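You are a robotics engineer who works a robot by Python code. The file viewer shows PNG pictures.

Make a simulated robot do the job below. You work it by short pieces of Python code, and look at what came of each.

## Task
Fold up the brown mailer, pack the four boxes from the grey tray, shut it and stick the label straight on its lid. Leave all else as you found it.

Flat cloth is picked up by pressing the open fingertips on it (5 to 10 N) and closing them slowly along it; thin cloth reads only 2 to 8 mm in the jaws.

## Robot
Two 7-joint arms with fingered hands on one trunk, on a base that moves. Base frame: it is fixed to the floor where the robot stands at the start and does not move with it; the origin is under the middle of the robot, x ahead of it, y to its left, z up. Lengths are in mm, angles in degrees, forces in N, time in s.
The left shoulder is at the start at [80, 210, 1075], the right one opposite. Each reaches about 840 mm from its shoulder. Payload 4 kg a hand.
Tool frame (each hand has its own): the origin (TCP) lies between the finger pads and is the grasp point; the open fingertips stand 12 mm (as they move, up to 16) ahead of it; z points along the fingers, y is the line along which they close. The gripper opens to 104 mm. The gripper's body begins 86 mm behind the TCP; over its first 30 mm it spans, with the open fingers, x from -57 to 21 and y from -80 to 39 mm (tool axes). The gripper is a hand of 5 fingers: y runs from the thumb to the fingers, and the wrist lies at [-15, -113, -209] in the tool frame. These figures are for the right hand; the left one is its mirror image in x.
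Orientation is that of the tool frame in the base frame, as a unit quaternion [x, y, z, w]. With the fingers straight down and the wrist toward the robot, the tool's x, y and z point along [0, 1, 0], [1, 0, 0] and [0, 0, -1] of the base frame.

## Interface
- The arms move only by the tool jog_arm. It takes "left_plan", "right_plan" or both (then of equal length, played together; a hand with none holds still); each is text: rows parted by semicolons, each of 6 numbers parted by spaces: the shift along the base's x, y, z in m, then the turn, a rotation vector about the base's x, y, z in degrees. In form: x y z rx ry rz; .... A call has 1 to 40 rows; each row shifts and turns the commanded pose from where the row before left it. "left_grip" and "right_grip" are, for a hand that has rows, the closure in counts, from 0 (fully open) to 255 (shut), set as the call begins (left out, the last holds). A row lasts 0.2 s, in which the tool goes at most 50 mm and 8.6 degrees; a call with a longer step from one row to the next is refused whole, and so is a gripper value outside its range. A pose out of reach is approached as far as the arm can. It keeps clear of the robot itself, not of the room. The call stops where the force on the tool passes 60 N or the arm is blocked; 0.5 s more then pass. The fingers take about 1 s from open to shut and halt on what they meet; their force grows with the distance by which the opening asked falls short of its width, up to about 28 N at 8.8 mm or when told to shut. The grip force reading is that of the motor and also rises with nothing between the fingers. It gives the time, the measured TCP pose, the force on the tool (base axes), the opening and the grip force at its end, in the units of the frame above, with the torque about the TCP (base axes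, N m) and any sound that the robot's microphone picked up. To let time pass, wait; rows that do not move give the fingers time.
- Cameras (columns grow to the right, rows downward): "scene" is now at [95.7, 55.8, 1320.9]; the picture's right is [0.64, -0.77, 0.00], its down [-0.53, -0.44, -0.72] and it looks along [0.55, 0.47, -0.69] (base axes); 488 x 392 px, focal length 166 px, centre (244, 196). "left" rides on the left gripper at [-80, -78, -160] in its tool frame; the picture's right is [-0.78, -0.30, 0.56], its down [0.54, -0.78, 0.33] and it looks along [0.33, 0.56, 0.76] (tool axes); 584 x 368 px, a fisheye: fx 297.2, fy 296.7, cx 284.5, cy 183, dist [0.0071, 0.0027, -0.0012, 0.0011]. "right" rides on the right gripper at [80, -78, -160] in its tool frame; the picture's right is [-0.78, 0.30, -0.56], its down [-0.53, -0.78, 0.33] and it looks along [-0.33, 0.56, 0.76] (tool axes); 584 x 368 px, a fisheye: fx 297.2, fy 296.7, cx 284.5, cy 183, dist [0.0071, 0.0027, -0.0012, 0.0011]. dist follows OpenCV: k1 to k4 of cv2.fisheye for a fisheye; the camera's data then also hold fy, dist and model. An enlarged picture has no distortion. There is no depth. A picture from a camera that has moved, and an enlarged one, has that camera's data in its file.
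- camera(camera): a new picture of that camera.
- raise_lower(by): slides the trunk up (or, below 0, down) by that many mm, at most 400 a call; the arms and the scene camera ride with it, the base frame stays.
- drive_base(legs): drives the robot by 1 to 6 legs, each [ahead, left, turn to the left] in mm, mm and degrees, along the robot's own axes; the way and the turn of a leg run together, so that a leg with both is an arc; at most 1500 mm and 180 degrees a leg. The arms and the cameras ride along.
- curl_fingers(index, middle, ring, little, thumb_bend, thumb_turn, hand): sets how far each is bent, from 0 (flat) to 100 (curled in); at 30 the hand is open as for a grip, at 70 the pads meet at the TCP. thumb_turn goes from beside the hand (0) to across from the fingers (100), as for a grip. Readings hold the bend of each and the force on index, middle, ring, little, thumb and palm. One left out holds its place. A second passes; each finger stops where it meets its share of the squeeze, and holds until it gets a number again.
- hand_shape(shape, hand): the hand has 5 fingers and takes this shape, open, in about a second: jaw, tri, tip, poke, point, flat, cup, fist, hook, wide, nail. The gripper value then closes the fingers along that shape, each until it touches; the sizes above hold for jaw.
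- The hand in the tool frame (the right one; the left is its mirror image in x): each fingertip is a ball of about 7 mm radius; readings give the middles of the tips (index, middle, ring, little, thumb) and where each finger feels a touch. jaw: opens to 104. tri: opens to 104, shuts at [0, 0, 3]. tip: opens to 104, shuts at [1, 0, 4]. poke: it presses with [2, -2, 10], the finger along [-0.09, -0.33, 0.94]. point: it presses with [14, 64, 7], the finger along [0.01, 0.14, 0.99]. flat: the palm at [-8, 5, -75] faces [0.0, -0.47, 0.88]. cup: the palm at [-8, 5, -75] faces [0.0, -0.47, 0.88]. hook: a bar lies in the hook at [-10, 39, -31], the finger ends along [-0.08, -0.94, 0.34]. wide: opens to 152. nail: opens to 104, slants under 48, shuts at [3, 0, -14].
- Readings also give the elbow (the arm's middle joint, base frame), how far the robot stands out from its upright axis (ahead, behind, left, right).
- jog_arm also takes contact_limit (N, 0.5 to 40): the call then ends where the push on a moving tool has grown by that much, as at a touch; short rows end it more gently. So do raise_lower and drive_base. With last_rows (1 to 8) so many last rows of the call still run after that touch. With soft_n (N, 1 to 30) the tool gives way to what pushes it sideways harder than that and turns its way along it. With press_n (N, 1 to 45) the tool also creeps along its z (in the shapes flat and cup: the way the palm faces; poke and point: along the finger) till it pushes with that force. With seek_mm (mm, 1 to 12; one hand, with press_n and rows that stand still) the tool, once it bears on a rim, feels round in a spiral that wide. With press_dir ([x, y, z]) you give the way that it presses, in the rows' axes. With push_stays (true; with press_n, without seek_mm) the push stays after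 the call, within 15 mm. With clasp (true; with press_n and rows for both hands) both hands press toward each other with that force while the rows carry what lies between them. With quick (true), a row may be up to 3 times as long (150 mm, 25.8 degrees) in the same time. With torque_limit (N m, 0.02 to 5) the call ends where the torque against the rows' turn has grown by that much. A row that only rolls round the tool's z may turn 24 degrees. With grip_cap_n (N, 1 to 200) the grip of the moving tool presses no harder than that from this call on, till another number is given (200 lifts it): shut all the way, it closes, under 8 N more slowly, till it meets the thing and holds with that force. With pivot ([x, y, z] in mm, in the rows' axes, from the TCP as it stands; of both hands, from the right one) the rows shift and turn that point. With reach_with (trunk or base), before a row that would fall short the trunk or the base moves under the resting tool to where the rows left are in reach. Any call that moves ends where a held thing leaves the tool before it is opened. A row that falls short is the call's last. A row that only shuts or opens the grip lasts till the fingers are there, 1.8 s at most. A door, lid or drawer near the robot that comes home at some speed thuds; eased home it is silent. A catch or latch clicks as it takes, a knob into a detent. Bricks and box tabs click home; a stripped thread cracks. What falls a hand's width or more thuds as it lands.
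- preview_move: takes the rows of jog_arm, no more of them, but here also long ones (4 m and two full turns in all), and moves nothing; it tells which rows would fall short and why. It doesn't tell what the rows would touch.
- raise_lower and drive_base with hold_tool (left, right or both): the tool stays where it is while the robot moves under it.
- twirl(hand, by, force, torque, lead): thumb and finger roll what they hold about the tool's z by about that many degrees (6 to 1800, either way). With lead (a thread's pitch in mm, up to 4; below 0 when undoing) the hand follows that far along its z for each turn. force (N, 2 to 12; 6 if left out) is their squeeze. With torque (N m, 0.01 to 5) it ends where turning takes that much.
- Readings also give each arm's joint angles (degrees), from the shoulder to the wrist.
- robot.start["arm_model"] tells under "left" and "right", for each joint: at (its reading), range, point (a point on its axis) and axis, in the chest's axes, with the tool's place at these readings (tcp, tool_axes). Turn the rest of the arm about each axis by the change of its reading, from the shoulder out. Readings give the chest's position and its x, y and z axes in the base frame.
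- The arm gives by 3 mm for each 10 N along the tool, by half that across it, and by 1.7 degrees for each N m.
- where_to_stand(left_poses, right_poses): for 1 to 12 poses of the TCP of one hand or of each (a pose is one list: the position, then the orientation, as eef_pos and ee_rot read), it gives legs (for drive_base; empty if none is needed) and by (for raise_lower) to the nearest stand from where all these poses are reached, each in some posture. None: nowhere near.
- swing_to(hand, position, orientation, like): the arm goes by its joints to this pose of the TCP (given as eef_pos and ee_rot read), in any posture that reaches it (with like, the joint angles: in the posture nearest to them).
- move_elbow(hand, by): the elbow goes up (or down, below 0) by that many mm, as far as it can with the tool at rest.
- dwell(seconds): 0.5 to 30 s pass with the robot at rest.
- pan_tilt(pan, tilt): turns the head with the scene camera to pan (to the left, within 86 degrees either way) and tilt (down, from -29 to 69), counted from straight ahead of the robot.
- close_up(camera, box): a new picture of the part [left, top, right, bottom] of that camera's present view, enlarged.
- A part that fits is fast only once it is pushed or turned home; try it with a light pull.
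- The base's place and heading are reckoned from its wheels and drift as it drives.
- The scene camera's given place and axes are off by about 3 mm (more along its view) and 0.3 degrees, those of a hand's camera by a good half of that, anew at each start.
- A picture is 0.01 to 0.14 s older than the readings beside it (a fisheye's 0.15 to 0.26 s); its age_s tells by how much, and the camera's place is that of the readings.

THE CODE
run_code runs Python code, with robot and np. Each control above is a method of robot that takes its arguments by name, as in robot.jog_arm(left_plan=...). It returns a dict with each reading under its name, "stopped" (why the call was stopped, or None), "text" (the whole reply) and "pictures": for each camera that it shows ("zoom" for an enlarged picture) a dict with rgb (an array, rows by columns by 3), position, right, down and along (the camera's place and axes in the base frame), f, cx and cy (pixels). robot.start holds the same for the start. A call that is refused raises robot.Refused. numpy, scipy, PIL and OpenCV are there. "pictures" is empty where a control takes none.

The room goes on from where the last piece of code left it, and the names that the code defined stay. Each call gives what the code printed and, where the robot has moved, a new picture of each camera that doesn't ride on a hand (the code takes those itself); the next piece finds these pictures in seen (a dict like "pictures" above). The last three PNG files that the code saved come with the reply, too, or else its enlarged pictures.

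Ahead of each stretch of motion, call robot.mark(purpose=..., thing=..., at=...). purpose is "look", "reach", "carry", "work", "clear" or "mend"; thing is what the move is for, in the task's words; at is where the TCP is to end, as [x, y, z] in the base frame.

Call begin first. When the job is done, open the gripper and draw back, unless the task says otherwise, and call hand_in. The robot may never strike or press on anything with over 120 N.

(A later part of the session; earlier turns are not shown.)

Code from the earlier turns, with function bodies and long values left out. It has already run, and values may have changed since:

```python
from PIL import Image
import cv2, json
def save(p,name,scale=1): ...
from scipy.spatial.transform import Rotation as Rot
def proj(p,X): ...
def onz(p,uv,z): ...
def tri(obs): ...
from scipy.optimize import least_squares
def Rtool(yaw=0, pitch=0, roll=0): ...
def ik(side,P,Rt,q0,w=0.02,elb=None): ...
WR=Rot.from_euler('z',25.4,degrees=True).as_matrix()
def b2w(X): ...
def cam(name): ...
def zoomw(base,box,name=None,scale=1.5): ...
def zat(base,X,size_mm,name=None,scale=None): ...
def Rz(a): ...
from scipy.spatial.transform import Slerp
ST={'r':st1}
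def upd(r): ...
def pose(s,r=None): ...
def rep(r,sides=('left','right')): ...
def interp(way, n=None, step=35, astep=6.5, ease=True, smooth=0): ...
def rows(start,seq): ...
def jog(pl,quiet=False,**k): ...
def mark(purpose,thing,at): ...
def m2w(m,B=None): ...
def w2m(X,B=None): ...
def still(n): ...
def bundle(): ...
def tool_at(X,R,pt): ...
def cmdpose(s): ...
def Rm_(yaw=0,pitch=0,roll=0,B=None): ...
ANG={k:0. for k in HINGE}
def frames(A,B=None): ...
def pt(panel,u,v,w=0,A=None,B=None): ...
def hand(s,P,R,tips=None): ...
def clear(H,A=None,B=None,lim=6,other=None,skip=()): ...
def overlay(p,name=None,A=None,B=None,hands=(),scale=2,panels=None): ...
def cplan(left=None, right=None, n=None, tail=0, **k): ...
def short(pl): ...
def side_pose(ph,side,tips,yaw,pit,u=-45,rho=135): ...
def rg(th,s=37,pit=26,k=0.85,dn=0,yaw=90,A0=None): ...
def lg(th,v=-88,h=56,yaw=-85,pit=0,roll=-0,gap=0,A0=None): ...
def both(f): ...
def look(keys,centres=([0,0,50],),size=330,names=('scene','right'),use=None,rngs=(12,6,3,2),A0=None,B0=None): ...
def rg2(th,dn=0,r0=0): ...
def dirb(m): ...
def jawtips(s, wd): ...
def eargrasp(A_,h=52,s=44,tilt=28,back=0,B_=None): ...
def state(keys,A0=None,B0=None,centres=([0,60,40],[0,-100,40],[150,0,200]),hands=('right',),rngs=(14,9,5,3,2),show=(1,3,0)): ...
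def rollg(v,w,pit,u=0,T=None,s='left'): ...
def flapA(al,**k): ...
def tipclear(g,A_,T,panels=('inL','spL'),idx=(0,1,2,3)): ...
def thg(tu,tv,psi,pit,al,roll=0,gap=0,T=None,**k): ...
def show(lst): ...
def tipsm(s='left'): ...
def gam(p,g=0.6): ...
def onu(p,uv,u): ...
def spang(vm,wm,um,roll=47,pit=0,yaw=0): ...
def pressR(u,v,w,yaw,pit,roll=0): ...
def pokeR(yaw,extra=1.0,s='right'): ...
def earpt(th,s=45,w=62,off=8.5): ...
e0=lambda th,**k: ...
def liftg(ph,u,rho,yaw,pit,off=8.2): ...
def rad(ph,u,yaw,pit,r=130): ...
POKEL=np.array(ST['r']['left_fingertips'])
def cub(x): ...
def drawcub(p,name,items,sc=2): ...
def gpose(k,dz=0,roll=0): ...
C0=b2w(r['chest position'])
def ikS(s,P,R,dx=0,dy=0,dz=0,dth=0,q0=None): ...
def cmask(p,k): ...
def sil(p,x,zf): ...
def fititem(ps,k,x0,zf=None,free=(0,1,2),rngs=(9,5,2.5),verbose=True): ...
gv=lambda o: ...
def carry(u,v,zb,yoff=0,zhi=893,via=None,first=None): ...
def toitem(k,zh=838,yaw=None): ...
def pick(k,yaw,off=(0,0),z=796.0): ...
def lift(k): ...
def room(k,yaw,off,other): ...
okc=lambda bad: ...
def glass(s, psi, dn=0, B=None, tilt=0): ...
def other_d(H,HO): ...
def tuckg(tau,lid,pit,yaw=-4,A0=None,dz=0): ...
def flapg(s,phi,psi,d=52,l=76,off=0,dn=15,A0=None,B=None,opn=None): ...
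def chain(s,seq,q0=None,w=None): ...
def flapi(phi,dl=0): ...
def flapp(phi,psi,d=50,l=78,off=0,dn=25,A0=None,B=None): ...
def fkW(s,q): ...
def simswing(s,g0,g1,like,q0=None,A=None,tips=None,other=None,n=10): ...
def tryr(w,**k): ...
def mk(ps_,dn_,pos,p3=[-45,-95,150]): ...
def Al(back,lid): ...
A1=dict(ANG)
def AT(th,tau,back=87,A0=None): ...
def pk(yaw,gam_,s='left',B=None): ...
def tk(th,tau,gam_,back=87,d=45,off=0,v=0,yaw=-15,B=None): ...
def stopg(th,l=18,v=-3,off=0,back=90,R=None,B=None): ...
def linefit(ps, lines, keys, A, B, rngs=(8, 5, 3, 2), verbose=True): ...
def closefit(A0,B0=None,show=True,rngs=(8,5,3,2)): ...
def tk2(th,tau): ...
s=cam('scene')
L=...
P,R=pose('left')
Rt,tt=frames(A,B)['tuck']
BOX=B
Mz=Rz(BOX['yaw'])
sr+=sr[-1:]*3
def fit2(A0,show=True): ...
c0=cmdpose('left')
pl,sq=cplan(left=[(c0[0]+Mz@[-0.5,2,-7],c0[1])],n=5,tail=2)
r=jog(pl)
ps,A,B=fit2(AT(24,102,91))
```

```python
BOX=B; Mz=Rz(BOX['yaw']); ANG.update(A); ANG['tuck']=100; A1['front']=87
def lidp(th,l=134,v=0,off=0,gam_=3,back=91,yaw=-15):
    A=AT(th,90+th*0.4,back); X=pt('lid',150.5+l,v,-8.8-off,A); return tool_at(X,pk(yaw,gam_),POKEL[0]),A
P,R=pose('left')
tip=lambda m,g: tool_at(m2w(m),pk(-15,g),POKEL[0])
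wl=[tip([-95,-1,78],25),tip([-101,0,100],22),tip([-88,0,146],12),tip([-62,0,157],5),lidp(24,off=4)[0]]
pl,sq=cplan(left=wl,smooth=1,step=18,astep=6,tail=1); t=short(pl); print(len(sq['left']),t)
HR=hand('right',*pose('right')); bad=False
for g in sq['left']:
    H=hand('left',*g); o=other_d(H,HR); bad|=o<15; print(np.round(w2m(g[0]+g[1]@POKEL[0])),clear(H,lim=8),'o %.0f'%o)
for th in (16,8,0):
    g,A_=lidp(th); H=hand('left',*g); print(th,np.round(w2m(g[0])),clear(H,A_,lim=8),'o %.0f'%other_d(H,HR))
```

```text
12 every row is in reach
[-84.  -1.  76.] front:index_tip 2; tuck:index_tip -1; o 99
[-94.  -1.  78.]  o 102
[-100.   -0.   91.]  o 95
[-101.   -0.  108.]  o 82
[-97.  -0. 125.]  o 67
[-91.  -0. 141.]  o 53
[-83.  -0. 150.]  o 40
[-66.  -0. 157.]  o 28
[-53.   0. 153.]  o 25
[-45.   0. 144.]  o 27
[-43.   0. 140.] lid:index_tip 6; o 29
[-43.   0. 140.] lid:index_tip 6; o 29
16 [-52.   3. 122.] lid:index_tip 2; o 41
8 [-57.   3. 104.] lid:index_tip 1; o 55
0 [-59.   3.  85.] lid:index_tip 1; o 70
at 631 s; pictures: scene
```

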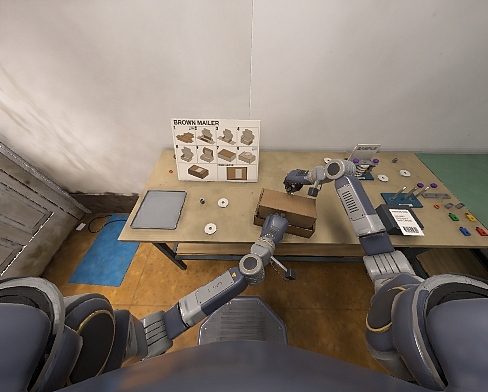

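```python
wl=[tip([-95,-1,78],25),tip([-101,1,100],22),tip([-88,6,146],13),tip([-62,10,157],6),lidp(24,off=4,v=10,gam_=4)[0]]
pl,sq=cplan(left=wl,smooth=1,step=18,astep=6,tail=1)
r=jog(pl); rep(r,['right']); tipsm('left')
ps,A,B=fit2(AT(22,98,91))
```

```text
t 633.2 stopped: None
  left P [508.1  77.7 925.7] ypr [-31.9  24.8  -4.4] F [-0.1 -0.  -0.8] T [0.01 0.02 0.01] w 0.2 ff [0.0, 0.0, 0.1, 0.1, 0.0, 0.0] q [ -2.  31. -60.  99.  -7. -61.  43.] elb [273. 461. 934.]
   right_still pressing with : 20
   left joints allow a turn about the tool's z of : [220.0, -170.0]
t 633.2 stopped: None
  right P [611.9  29.4 871.7] ypr [50.3  3.4 -2. ] F [ 6.8 -2.1 21.4] T [ 0.08 -0.   -0.03] w 0.3 ff [0.0, 0.0, 0.0, 0.0, 0.1, 0.0] q [ 48.  46. -58.  80.  63. -72. -40.] elb [ 259. -144.  984.]
   right_still pressing with : 20
   left joints allow a turn about the tool's z of : [220.0, -170.0]
left tips m [[-42.0, 10.0, 140.0], [-62.0, 30.0, 184.0], [-63.0, 48.0, 188.0], [-65.0, 61.0, 193.0], [-63.0, 15.0, 180.0]] touch []
linefit c [548.3  52.3 782. ] yaw -16.0 {'back': np.float64(91.5), 'lid': np.float64(65.6), 'front': np.float64(81.9)} theta 22.9 n 130 med 0.39
at 633 s; pictures: scene, a.png, b.png, c.png
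```

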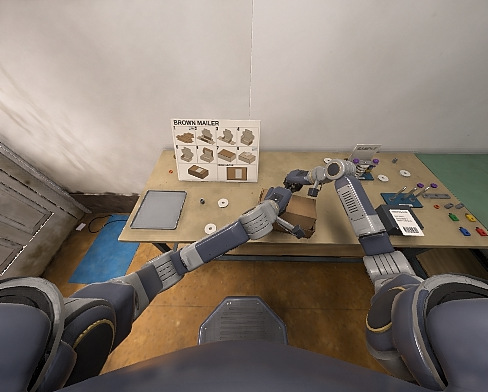

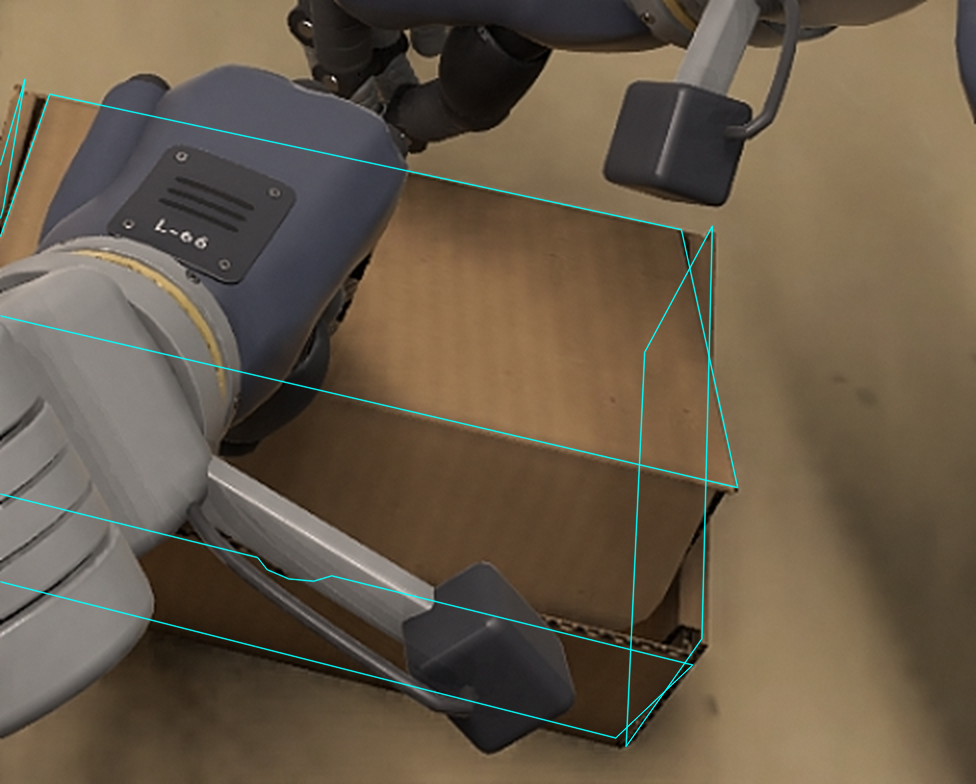

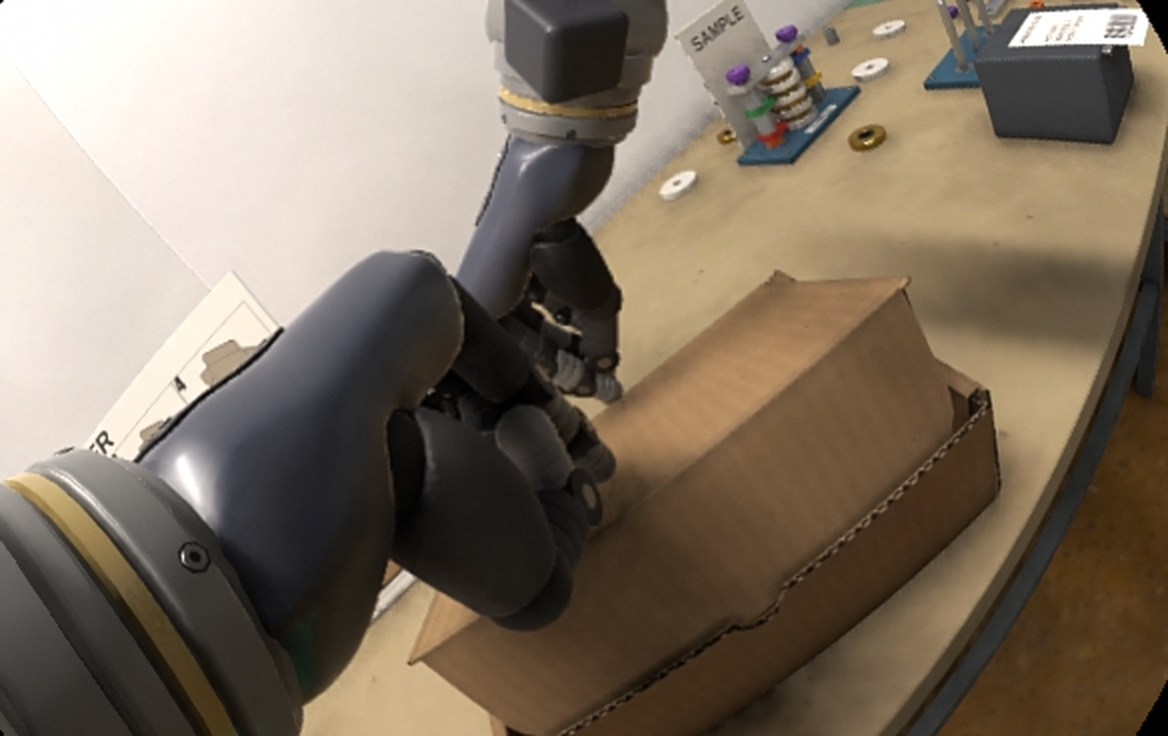

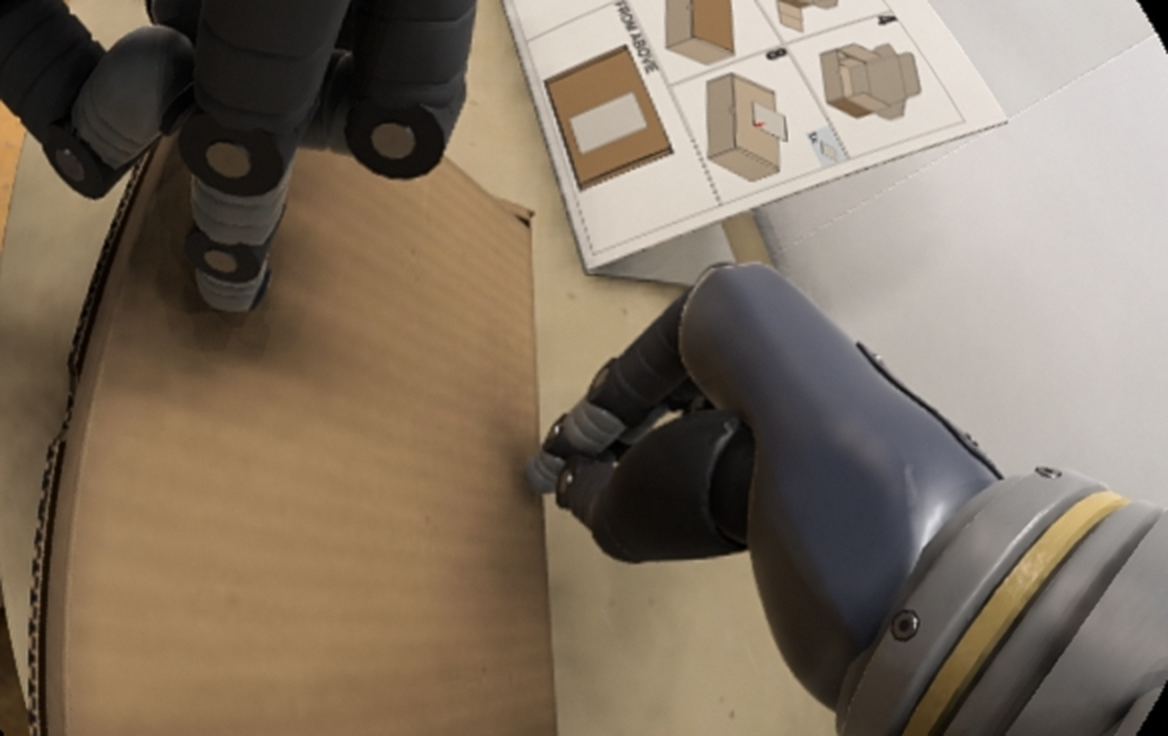

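```python
G=[lidp(th,v=10,gam_=g_)[0] for th,g_ in ((22,4),(16,3),(10,2),(4,1),(1.5,1))]
mark('work','lid of the mailer',G[-1][0])
pl,sq=cplan(left=G,n=9,smooth=1,tail=1)
r=jog(pl); rep(r,['right']); tipsm('left')
if not r['stopped'] and r['left_contact_force'][2]<8:
    r=jog({'left_plan':still(6)},press_n=9,press_dir=[0,0,-1]); tipsm('left')
s=cam('scene'); zat(s,m2w([-10,-30,80]),330,'a.png'); save(cam('left'),'b.png',2); save(cam('right'),'c.png',2)
```

```text
t 636.1 stopped: None
  left P [492.4  81.8 868.9] ypr [-29.6  19.6  -5. ] F [-0.8 -0.3 -0.4] T [-0.   -0.03  0.04] w 0.2 ff [0.1, 0.1, 0.1, 0.1, 0.0, 0.1] q [ -1.  26. -62.  95. -10. -60.  46.] elb [255. 463. 924.]
   right_still pressing with : 20
   left joints allow a turn about the tool's z of : [220.0, -160.0]
t 636.1 stopped: None
  right P [610.5  29.4 868. ] ypr [50.4  3.2 -1.8] F [ 2.3 -0.7 18.5] T [ 0.08  0.02 -0.04] w 0.3 ff [0.0, 0.0, 0.0, 0.0, 0.0, 0.0] q [ 48.  46. -58.  79.  63. -72. -40.] elb [ 260. -141.  982.]
   right_still pressing with : 20
   left joints allow a turn about the tool's z of : [220.0, -160.0]
left tips m [[-59.0, 10.0, 84.0], [-75.0, 29.0, 129.0], [-76.0, 47.0, 134.0], [-78.0, 59.0, 139.0], [-76.0, 13.0, 125.0]] touch []
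t 637.5 stopped: None
  left P [491.7  83.4 863.6] ypr [-29.8  20.3  -5. ] F [-0.8  1.7  8.2] T [-0.03 -0.03 -0.02] w 0.2 ff [8.8, 0.0, 0.0, 0.1, 0.1, 0.0] q [ -1.  25. -63.  94. -11. -58.  46.] elb [248. 460. 920.]
   left_mean force : [-0.65, 0.66, 5.53]
   left_touch : [[-1.3, 3.4, 10.0], None, None, None, None]
   right_mean force : [3.23, 0.48, 18.73]
   right_still pressing with : 20
   left joints allow a turn about the tool's z of : [210.0, -150.0]
left tips m [[-59.0, 10.0, 80.0], [-77.0, 30.0, 124.0], [-78.0, 48.0, 128.0], [-80.0, 61.0, 133.0], [-78.0, 15.0, 119.0]] touch [[-55.0, 10.0, 74.0], None, None, None, None]
at 638 s; pictures: scene, a.png, b.png, c.png
```

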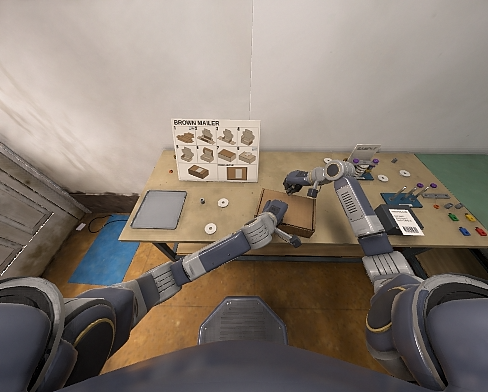

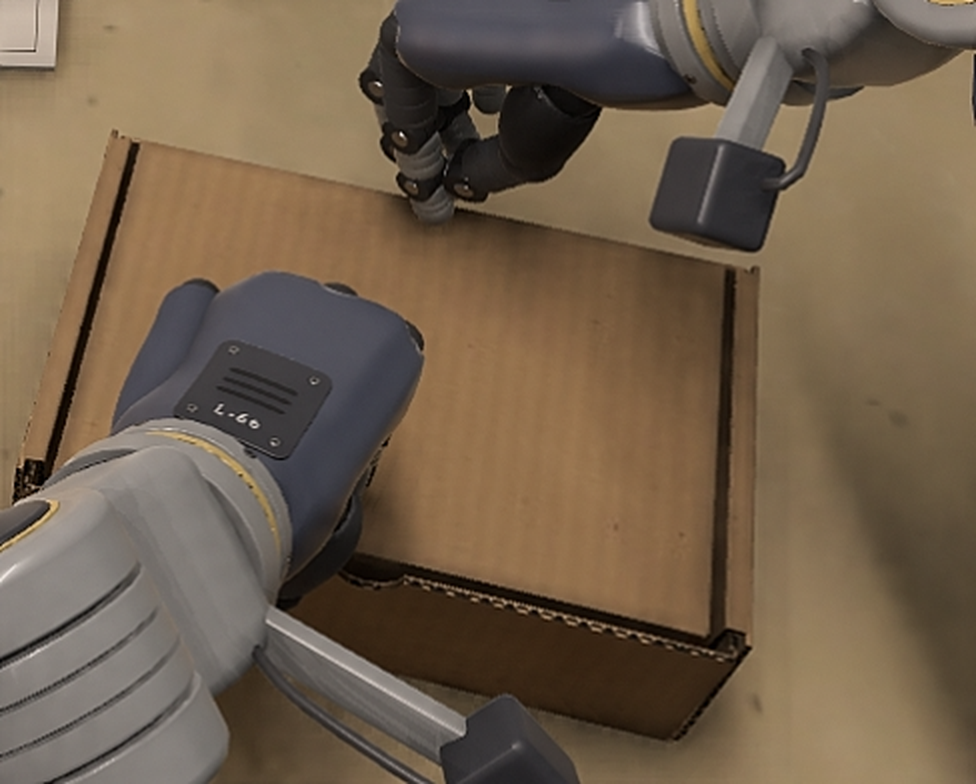

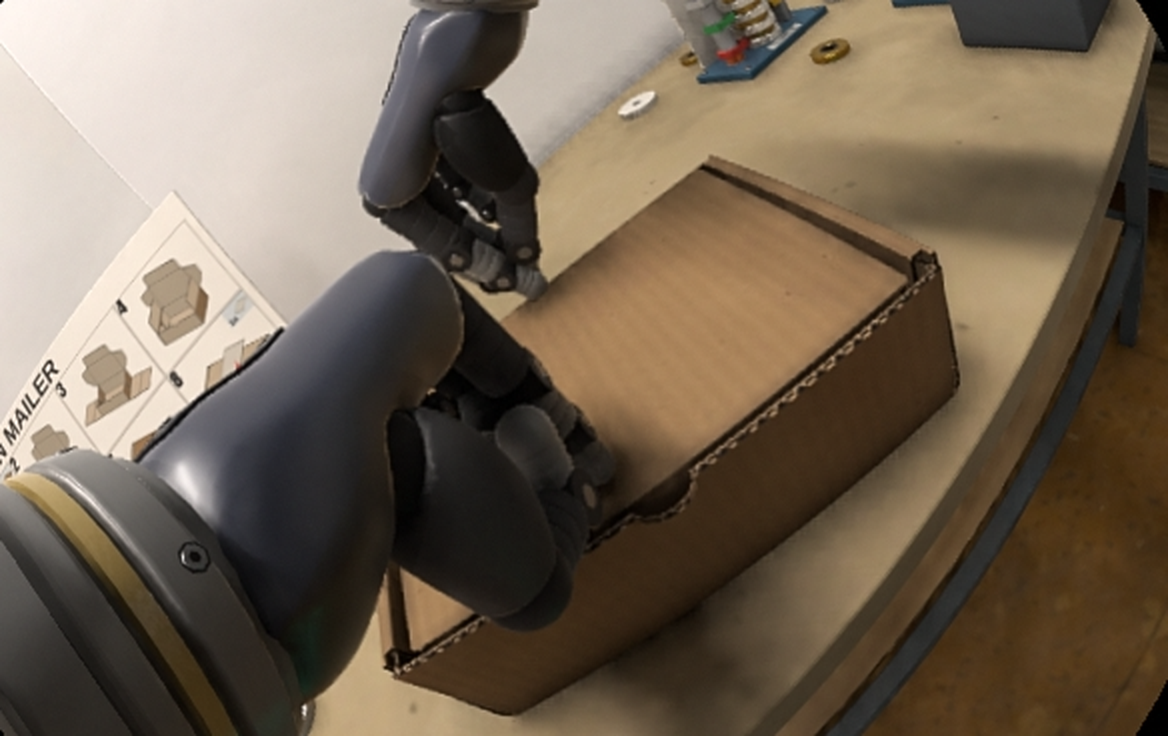

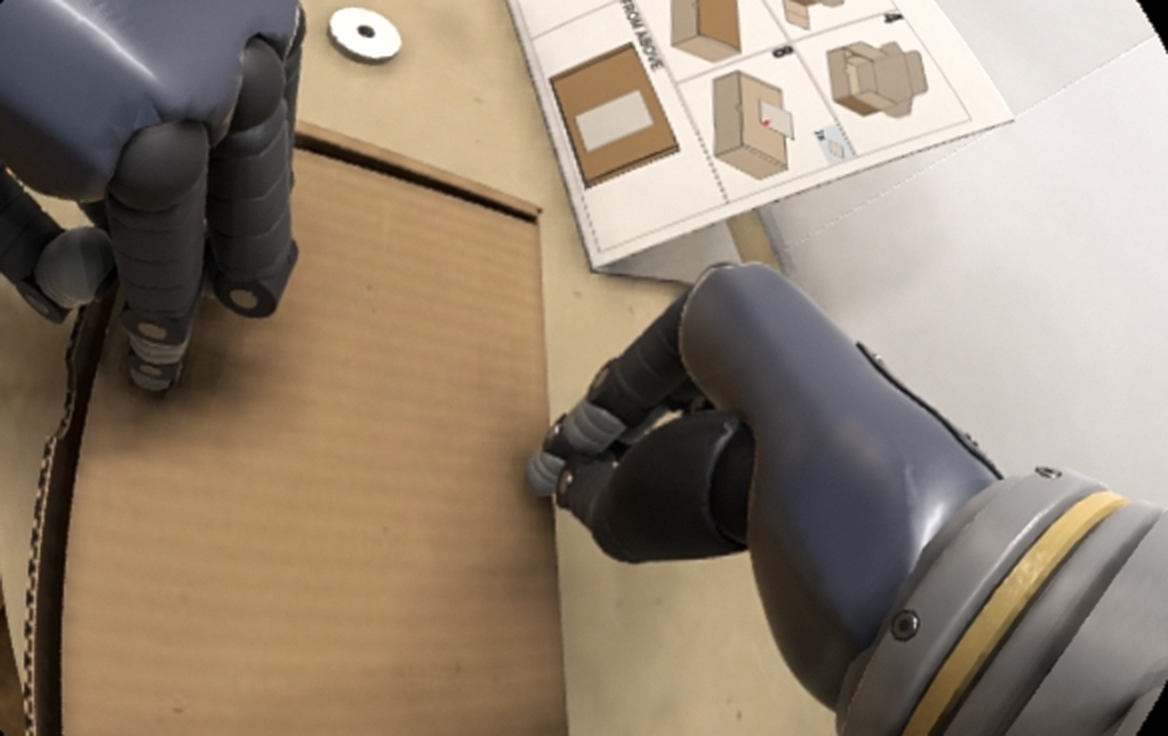

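```python
s=cam('scene'); zD=zat(s,[490,-415,850],260,'a.png')
for n in ('zlab','lab','LAB'): print(n, n in globals())
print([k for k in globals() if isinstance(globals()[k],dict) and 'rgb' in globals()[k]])
```

```text
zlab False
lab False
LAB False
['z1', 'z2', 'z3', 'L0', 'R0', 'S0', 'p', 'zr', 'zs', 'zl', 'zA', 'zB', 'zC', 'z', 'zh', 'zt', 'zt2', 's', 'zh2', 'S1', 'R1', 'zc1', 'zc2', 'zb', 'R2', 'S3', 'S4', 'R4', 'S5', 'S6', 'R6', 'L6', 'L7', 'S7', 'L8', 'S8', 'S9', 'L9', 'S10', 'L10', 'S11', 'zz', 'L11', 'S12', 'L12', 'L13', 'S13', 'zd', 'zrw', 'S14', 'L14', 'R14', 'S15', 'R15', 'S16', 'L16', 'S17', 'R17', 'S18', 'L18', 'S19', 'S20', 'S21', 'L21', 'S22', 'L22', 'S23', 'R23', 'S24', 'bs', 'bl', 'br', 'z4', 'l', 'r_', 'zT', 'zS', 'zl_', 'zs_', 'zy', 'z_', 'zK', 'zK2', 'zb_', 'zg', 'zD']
at 638 s; pictures: a.png
```

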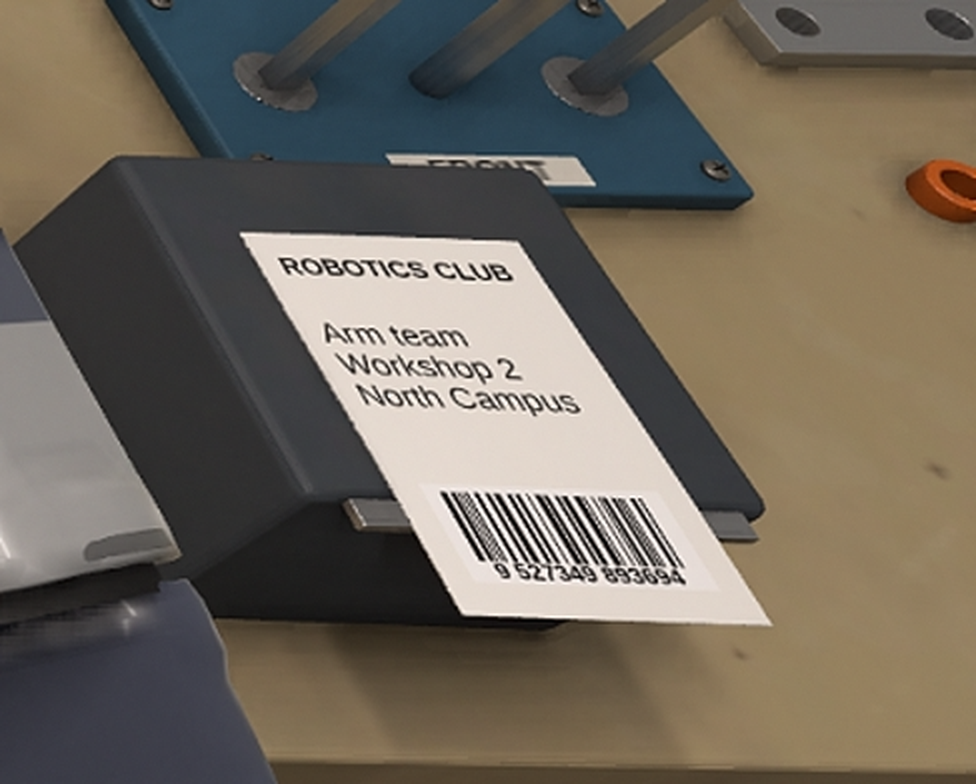

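```python
pl_=ps[3]
cz=np.array([(241,233),(519,241),(771,625),(463,615)])/2   # far-left, far-right, near-right, near-left
cl=np.array([(1008,45),(1032,9),(1148,10),(1143,45)])/2
for a,b in zip(cz,cl): X,res=tri([(zD,a),(pl_,b)]); print(np.round(X,1),np.round(res,1))
im=Image.fromarray(pl_['rgb']).crop((480,0,584,70)).resize((1040,700),Image.LANCZOS); im.save('a.png')
rc=cam('right'); zc=zoomw(rc,[265,15,345,100],'b.png',2)
s=cam('scene'); zc2=zat(s,[785,245,815],150,'c.png')
```

```text
[ 532.  -365.3  860.8] [0. 0.]
[ 525.7 -434.5  865.2] [0.8 0.8]
[ 421.4 -440.8  855.4] [1.4 1.4]
[ 421.6 -362.7  857.8] [0.2 0.2]
at 638 s; pictures: a.png, b.png, c.png
```

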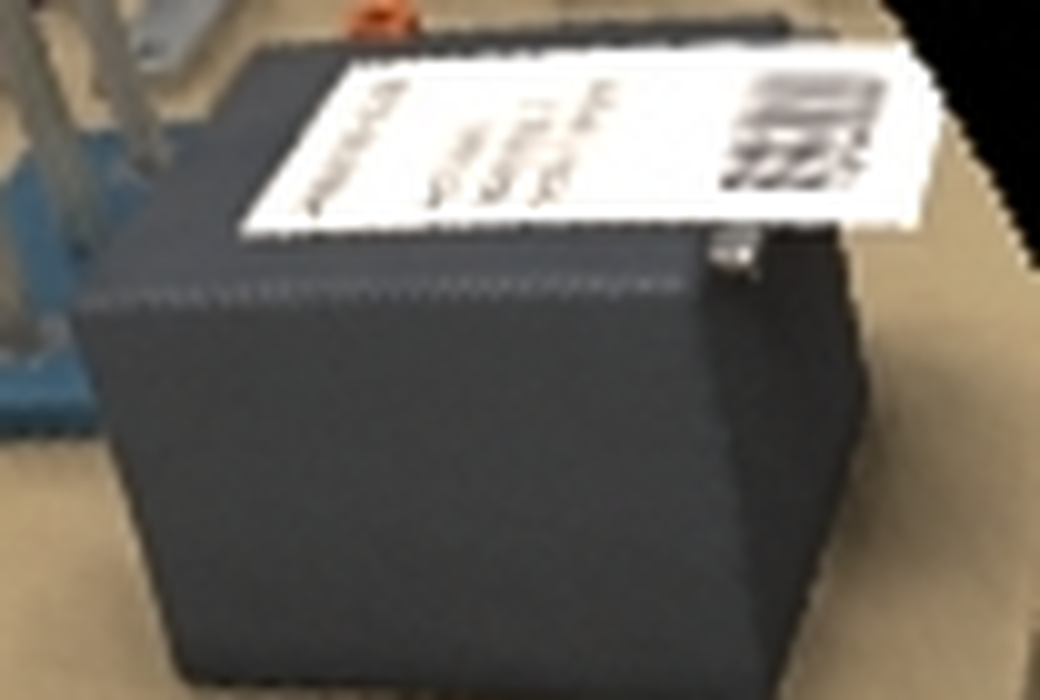

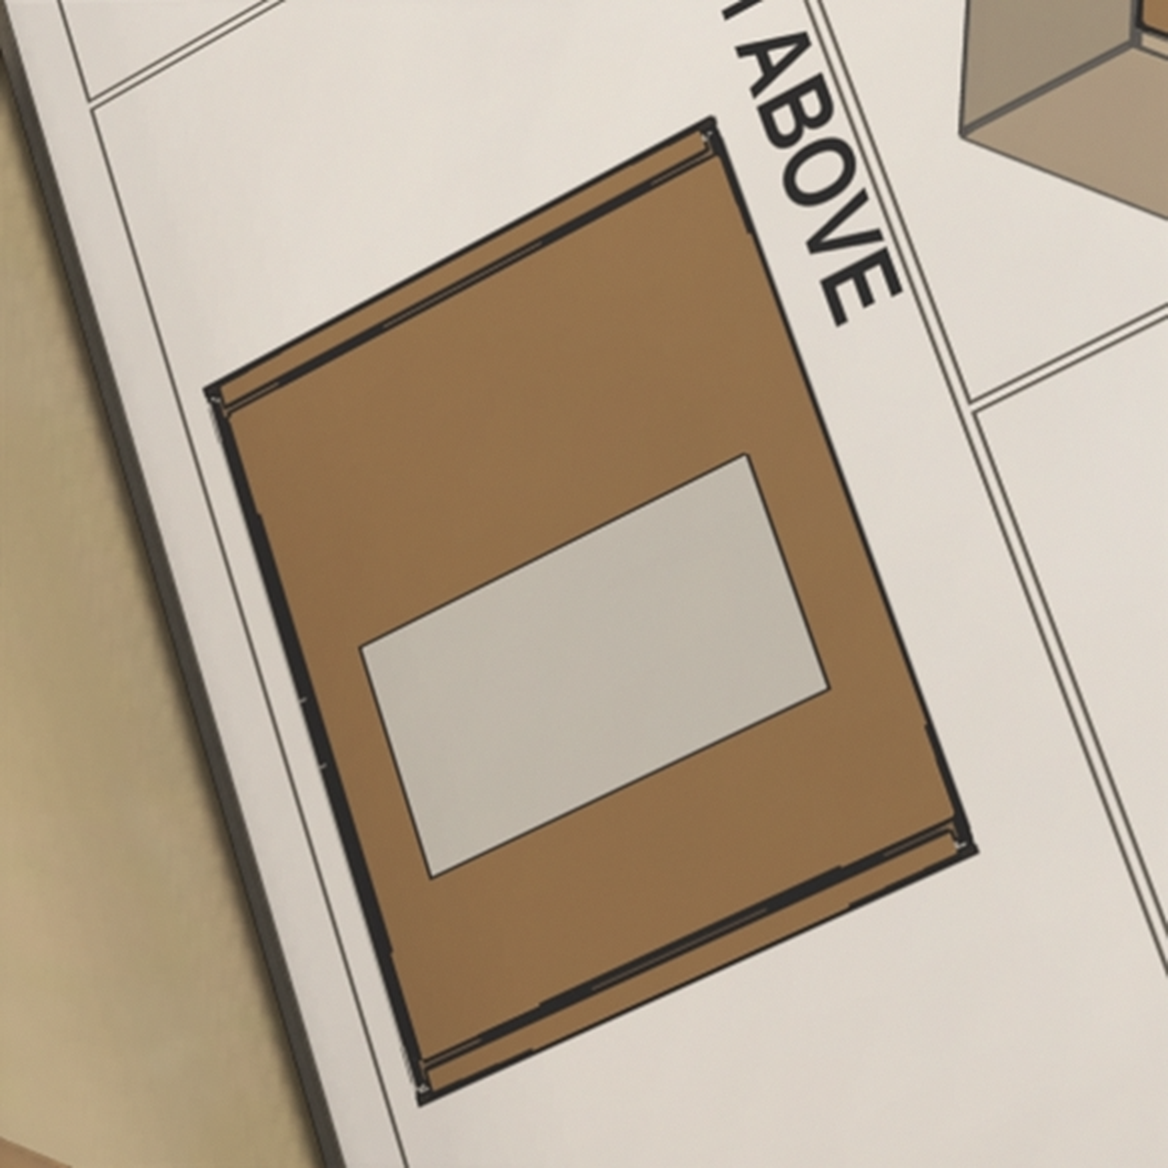

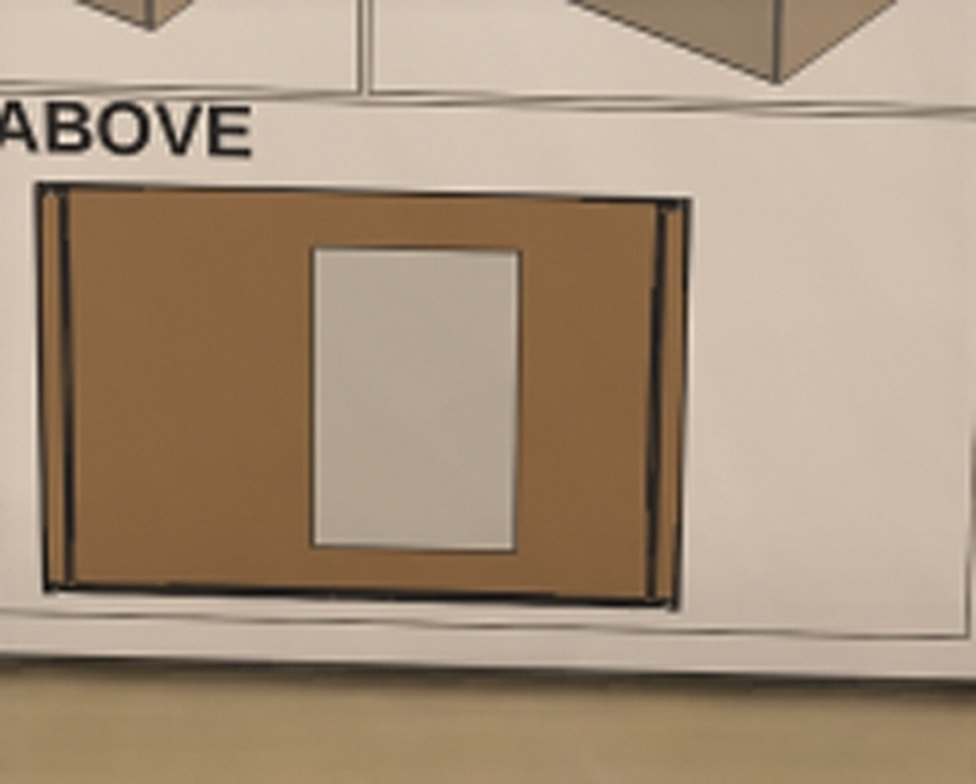

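```python
Hh=cv2.getPerspectiveTransform(np.float32([(713,120),(975,851),(420,1103),(207,389)]),np.float32([(78,119),(78,-119),(-78,-119),(-78,119)]))
print(np.round(cv2.perspectiveTransform(np.float32([[(747,454),(829,688),(431,878),(360,648)]]),Hh)[0],1))
def labc(x):
    c=np.array([[x[4]/2,x[5]/2,0],[x[4]/2,-x[5]/2,0],[-x[4]/2,-x[5]/2,0],[-x[4]/2,x[5]/2,0]]); return c@Rz(x[3]).T+x[:3]
cl=np.array([(240,234),(355,63),(960,42),(918,226)])/10+[480,0]
f=lambda x: np.r_[((proj(zD,labc(x))-cz)*0.5).ravel(),((proj(pl_,labc(x))-cl)*2.0)[[0,1,3]].ravel()]
so=least_squares(f,[475,-400,858,0,110,75]); print(np.round(so.x,1),np.round(so.fun,1)); LB=so.x
for uv in [(345,499),(362,528),(757,541),(305,497),(764,510)]: print(uv,np.round(onz(zD,np.array(uv)/2,LB[2]-1.5),1))
```

```text
[[ 57.3  17.9]
 [ 57.3 -57.7]
 [-57.4 -58. ]
 [-57.6  17.7]]
[ 475.5 -401.7  858.6   -2.8  112.2   74.5] [-0.2  0.  -0.2  0.9  0.5  0.6 -0.1 -0.4 -0.2 -0.1 -0.3  0.8 -0.3 -0.7]
(345, 499) [ 453.4 -352.   857.1]
(362, 528) [ 445.3 -351.7  857.1]
(757, 541) [ 441.7 -449.6  857.1]
(305, 497) [ 454.  -342.   857.1]
(764, 510) [ 450.3 -457.2  857.1]
at 638 s; pictures: none, as the robot has not moved
```

```python
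r=ST['r']; CH=b2w(r['chest position']); print(CH, C0)
def ikAt(s,P,R,d=(0,0,0),q0=None):
    Rc=WR.T@np.array(ST['r']['chest axes']).T; C=CH+d
    q,e,er,el=ik(s,Rc.T@(P-C),Rc.T@R,q0); return q,e,er,el+C
def labg(pit,back=0,dz=0,LB_=None,inset=11):
    x=LB if LB_ is None else LB_; X=x[:3]+Rz(x[3])@[-x[4]/2+inset-back,0,dz]
    return tool_at(X,Rtool(x[3],pit,0),[0,0,3.5])
def placeg(pit,tilt,up=0,L=113):
    # far edge on the lid at u=+57, label tilted
    X=m2w([57-(L-11)*np.cos(np.radians(tilt)),-20,75.5+(L-11)*np.sin(np.radians(tilt))+up]); return tool_at(X,Rm_(0,pit,0),[0,0,3.5])
for d in ((0,0,0),(0,0,-120),(-60,-100,0),(-60,-100,-100),(-100,-130,-100),(-100,-190,-100)):
    out=[]
    for g in (labg(70),placeg(55,15)):
        best=[]
        for q0 in ([70,30,-60,100,30,-40,20],[60,30,-100,100,-60,-40,90],[30,10,-30,90,60,-50,-50]):
            q,e,er,el=ikAt('right',*g,d=np.array(d),q0=q0); best.append((round(e+er,1),np.round(q).astype(int).tolist(),np.round(el-CH-d).astype(int).tolist()))
        out.append(best)
    print(d); 
    for o in out:
        for b in o: print('    ',b)
        print()
```

```text
[  49.341  235.168 1195.2  ] [   1.637    0.883 1195.7  ]
(0, 0, 0)
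     (np.float64(0.0), [75, 35, 20, 31, 96, -91, -117], [125, -360, -258])
     (np.float64(82.0), [94, 66, -147, 37, -106, -87, 172], [47, -490, -110])
     (np.float64(0.0), [73, 35, 27, 31, 90, -93, -116], [135, -361, -255])

     (np.float64(0.0), [33, -34, -32, 107, 27, 19, -44], [-80, -120, -238])
     (np.float64(0.0), [71, 43, -144, 107, -67, -89, 107], [136, -419, -210])
     (np.float64(0.0), [19, -30, -26, 107, 51, 25, -62], [-81, -167, -251])

(0, 0, -120)
     (np.float64(0.0), [69, 31, 22, 61, 96, -86, -92], [134, -338, -267])
     (np.float64(77.1), [99, 88, -147, 64, -101, -81, 172], [19, -507, 4])
     (np.float64(0.0), [67, 31, 26, 61, 94, -87, -92], [142, -338, -266])

     (np.float64(0.0), [54, -45, -50, 128, -19, -3, -14], [-65, -43, -203])
     (np.float64(0.0), [72, 44, -131, 128, -60, -87, 85], [132, -424, -206])
     (np.float64(0.0), [54, -45, -50, 128, -11, -3, -22], [-65, -41, -202])

(-60, -100, 0)
     (np.float64(0.0), [65, 15, 7, 57, 112, -76, -115], [105, -263, -295])
     (np.float64(43.2), [91, 67, -147, 58, -101, -80, 172], [63, -495, -103])
     (np.float64(0.0), [50, 16, 29, 57, 104, -79, -113], [129, -257, -293])

     (np.float64(0.0), [68, -42, -63, 92, 4, 24, -41], [-16, -26, -216])
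     (np.float64(0.0), [53, 16, -110, 92, -78, -73, 94], [117, -294, -287])
     (np.float64(0.0), [63, -36, -66, 92, 25, 25, -57], [-20, -56, -238])

(-60, -100, -100)
     (np.float64(0.0), [73, 13, -4, 78, 109, -67, -96], [92, -259, -297])
     (np.float64(30.6), [95, 84, -147, 78, -96, -76, 172], [44, -511, -13])
     (np.float64(0.0), [51, 14, 24, 78, 102, -72, -95], [120, -250, -295])

     (np.float64(0.0), [59, -15, -89, 108, -90, -43, 67], [20, -154, -289])
     (np.float64(0.0), [25, 3, -68, 108, -78, -61, 69], [79, -232, -300])
     (np.float64(0.0), [72, -55, -69, 108, -5, 11, -45], [-17, 20, -166])

(-100, -130, -100)
     (np.float64(0.0), [55, 11, 7, 80, 107, -61, -98], [103, -243, -298])
     (np.float64(16.2), [92, 81, -143, 80, -95, -70, 172], [58, -511, -31])
     (np.float64(0.0), [46, 12, 19, 80, 105, -62, -98], [113, -238, -298])

     (np.float64(0.0), [4, 16, -52, 98, -72, -68, 72], [147, -232, -292])
     (np.float64(0.0), [4, 16, -54, 98, -72, -69, 72], [149, -233, -292])
     (np.float64(0.0), [4, 16, -52, 98, -72, -68, 72], [147, -232, -292])

(-100, -190, -100)
     (np.float64(0.0), [101, 72, -133, 90, 76, 58, -9], [10, -493, -83])
     (np.float64(0.0), [96, 76, -138, 91, -98, -64, 170], [33, -504, -59])
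     (np.float64(0.0), [48, 1, 8, 90, 109, -54, -100], [73, -201, -301])

     (np.float64(0.0), [-17, 22, -41, 89, -73, -75, 74], [177, -196, -283])
     (np.float64(0.0), [-17, 22, -41, 89, -73, -75, 74], [178, -196, -283])
     (np.float64(0.0), [-18, 22, -38, 89, -74, -75, 74], [174, -193, -284])
at 638 s; pictures: none, as the robot has not moved
```

```python
P,R=pose('right'); PL,RL=pose('left')
wr=[(P+[0,0,30],R),(np.array([590,-40,935.]),Rtool(35,12,0)),(np.array([490,-200,950.]),Rtool(2,35,0))]
RLh=pk(-60,8)
wl=[(PL+[0,0,28],RL),(PL+[25,50,65],Slerp([0,1],Rot.from_matrix([RL,RLh]))(0.3).as_matrix()),(np.array([640,300,945.]),RLh)]
pl,sq=cplan(left=wl,right=wr,smooth=1,step=32,astep=6.5,tail=1); t=short(pl); print(len(sq['left']),t)
AC=AT(0,90,91); om=min(other_d(hand('left',*a),hand('right',*b)) for a,b in zip(sq['left'],sq['right'])); print(om)
print([c for c in [clear(hand('right',*b),AC,lim=15) for b in sq['right'][3:]] if c],[c for c in [clear(hand('left',*b),AC,lim=15) for b in sq['left'][3:]] if c])
if 'every' in t and om>30:
    mark('clear','lid of the mailer',wr[-1][0])
    r=jog(pl)
    s=cam('scene'); zat(s,m2w([-10,0,60]),330,'a.png'); zat(cam('left'),m2w([0,0,50]),330,'b.png'); save(cam('right'),'c.png',2)
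```

```text
15 every row is in reach
73.0672756246761
[] []
t 641.6 stopped: None
  left P [639.1 299.4 942.9] ypr [-75.8  24.4   0.6] F [-0.3  0.5  0.1] T [ 0.01 -0.03 -0.01] w 0.2 ff [0.1, 0.0, 0.0, 0.0, 0.0, 0.1] q [ 30.  55. -53.  64.  95. -70. -65.] elb [ 328.  579. 1014.]
  right P [ 489.6 -198.4  950.7] ypr [ 2.1 34.  -0.4] F [ 0.3 -0.3  0.2] T [-0.   -0.01  0.  ] w 0.3 ff [0.0, 0.0, 0.0, 0.0, 0.0, 0.1] q [ 90.  12. -35. 109.  62. -70. -49.] elb [120. -22. 901.]
   left joints allow a turn about the tool's z of : [80.0, -240.0]
   right joints allow a turn about the tool's z of : [120.0, -180.0]
at 642 s; pictures: scene, a.png, b.png, c.png
```

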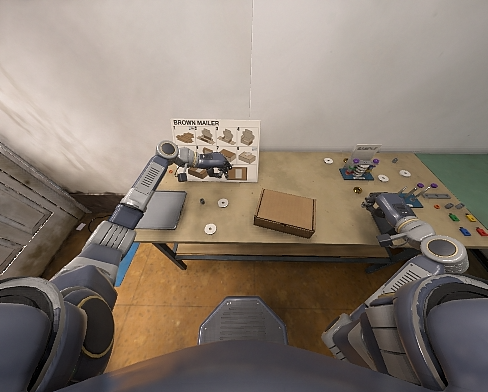

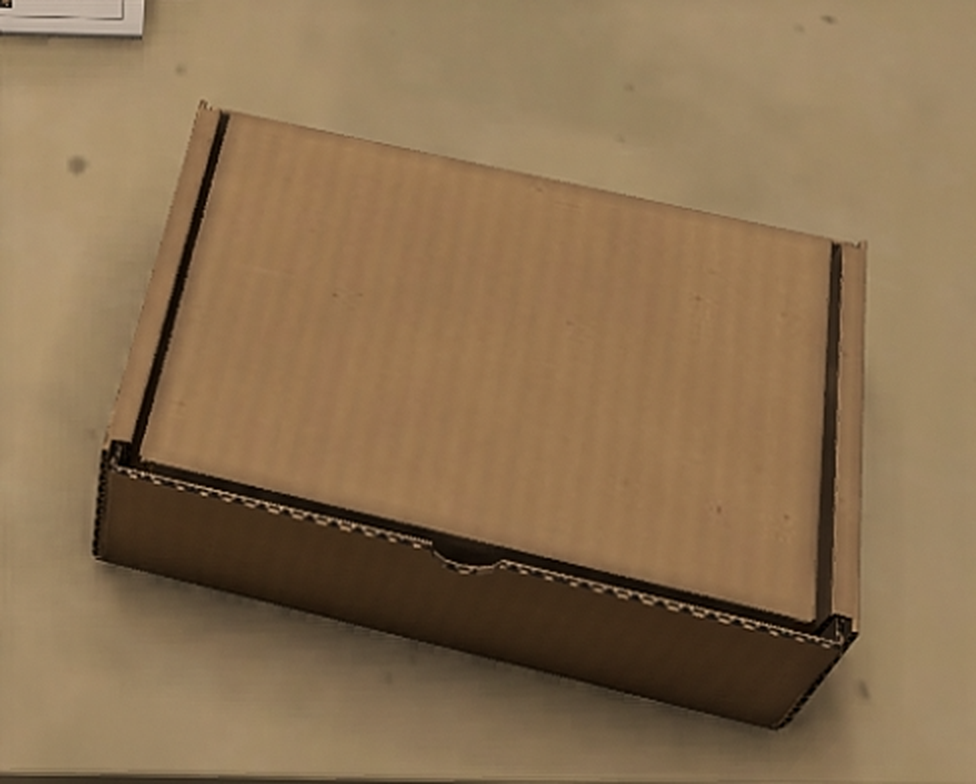

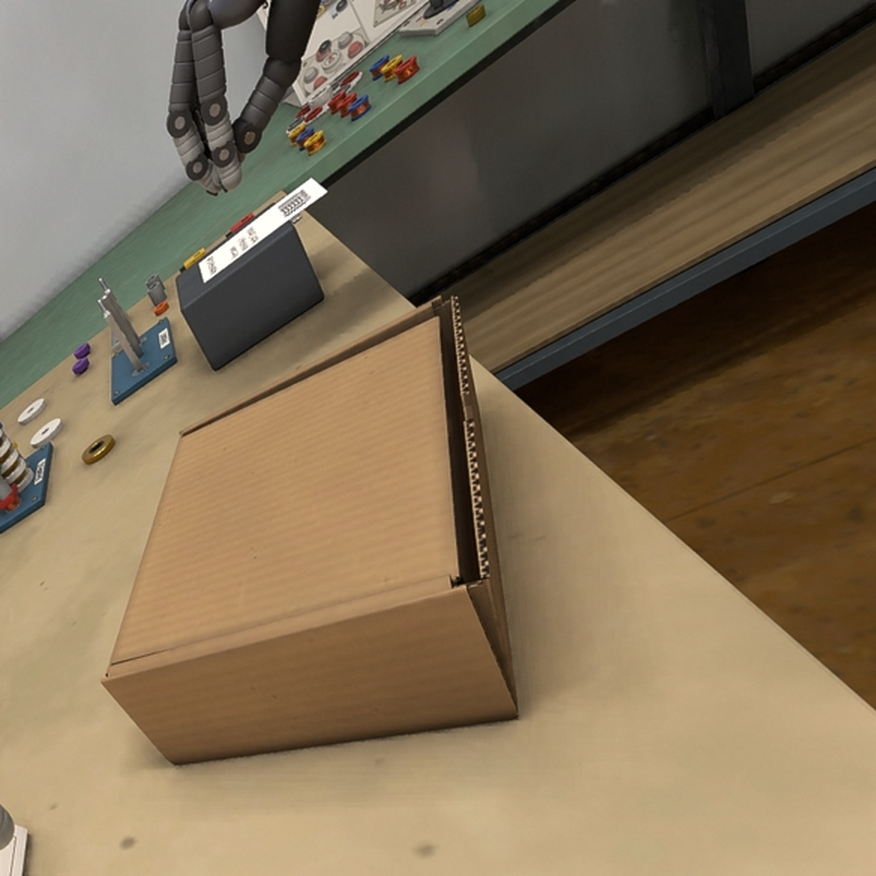

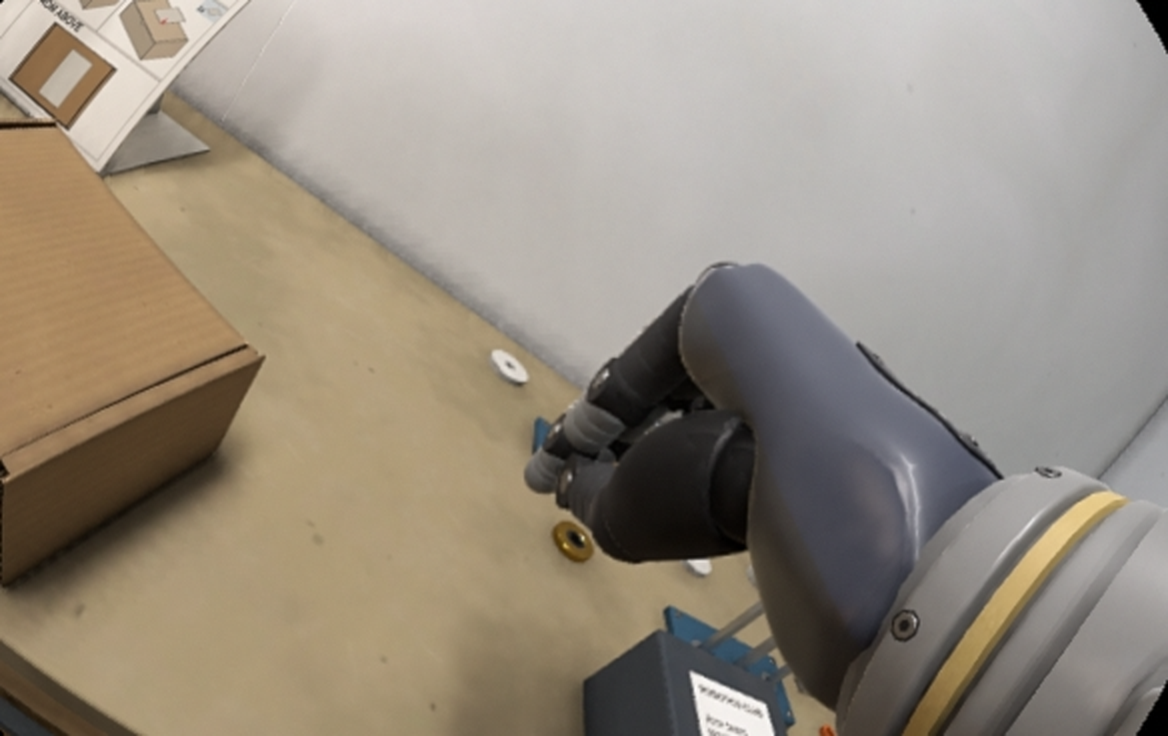

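```python
mark('reach','label on its dispenser',labg(70)[0])
r=upd(robot.drive_base(legs=[[-100,-130,0]])); rep(r)
r=upd(robot.hand_shape(shape='tri',hand='right')); print(np.round(r['right_fingertips'],1).tolist())
CH=b2w(r['chest position']); print(CH)
s=cam('scene'); save(s,'c.png',2); zD=zat(s,[480,-400,850],230,'a.png'); rc=cam('right'); zR=zat(rc,[470,-400,858],200,'b.png')
print(np.round(proj(zD,labc(LB))*2),np.round(proj(zR,labc(LB))*1.5))
```

```text
t 643.6 stopped: None
  left P [540.4 168.4 943.2] ypr [-76.   24.4   0.6] F [-0.7  0.2 -0.1] T [-0.01  0.   -0.03] w 0.2 ff [0.0, 0.0, 0.1, 0.1, 0.1, 0.0] q [ 30.  55. -53.  64.  95. -70. -65.] elb [ 228.  449. 1018.]
  right P [ 390.5 -330.3  950.5] ypr [ 1.9 34.1 -0.3] F [-0.9  0.1  0.3] T [ 0.04 -0.03  0.  ] w 0.3 ff [0.0, 0.0, 0.0, 0.0, 0.0, 0.0] q [ 90.  12. -35. 109.  62. -70. -49.] elb [  21. -155.  901.]
[[8.6, 54.8, 3.4], [-9.3, 55.0, 4.8], [-25.4, -8.2, -54.5], [-36.6, -9.1, -58.6], [0.2, -54.9, 3.8]]
[ -47.7    104.236 1196.1  ]
[[281. 199.]
 [590. 211.]
 [792. 601.]
 [451. 587.]] [[361. 170.]
 [552. 297.]
 [577. 623.]
 [312. 470.]]
at 645 s; pictures: scene, c.png, a.png, b.png
```

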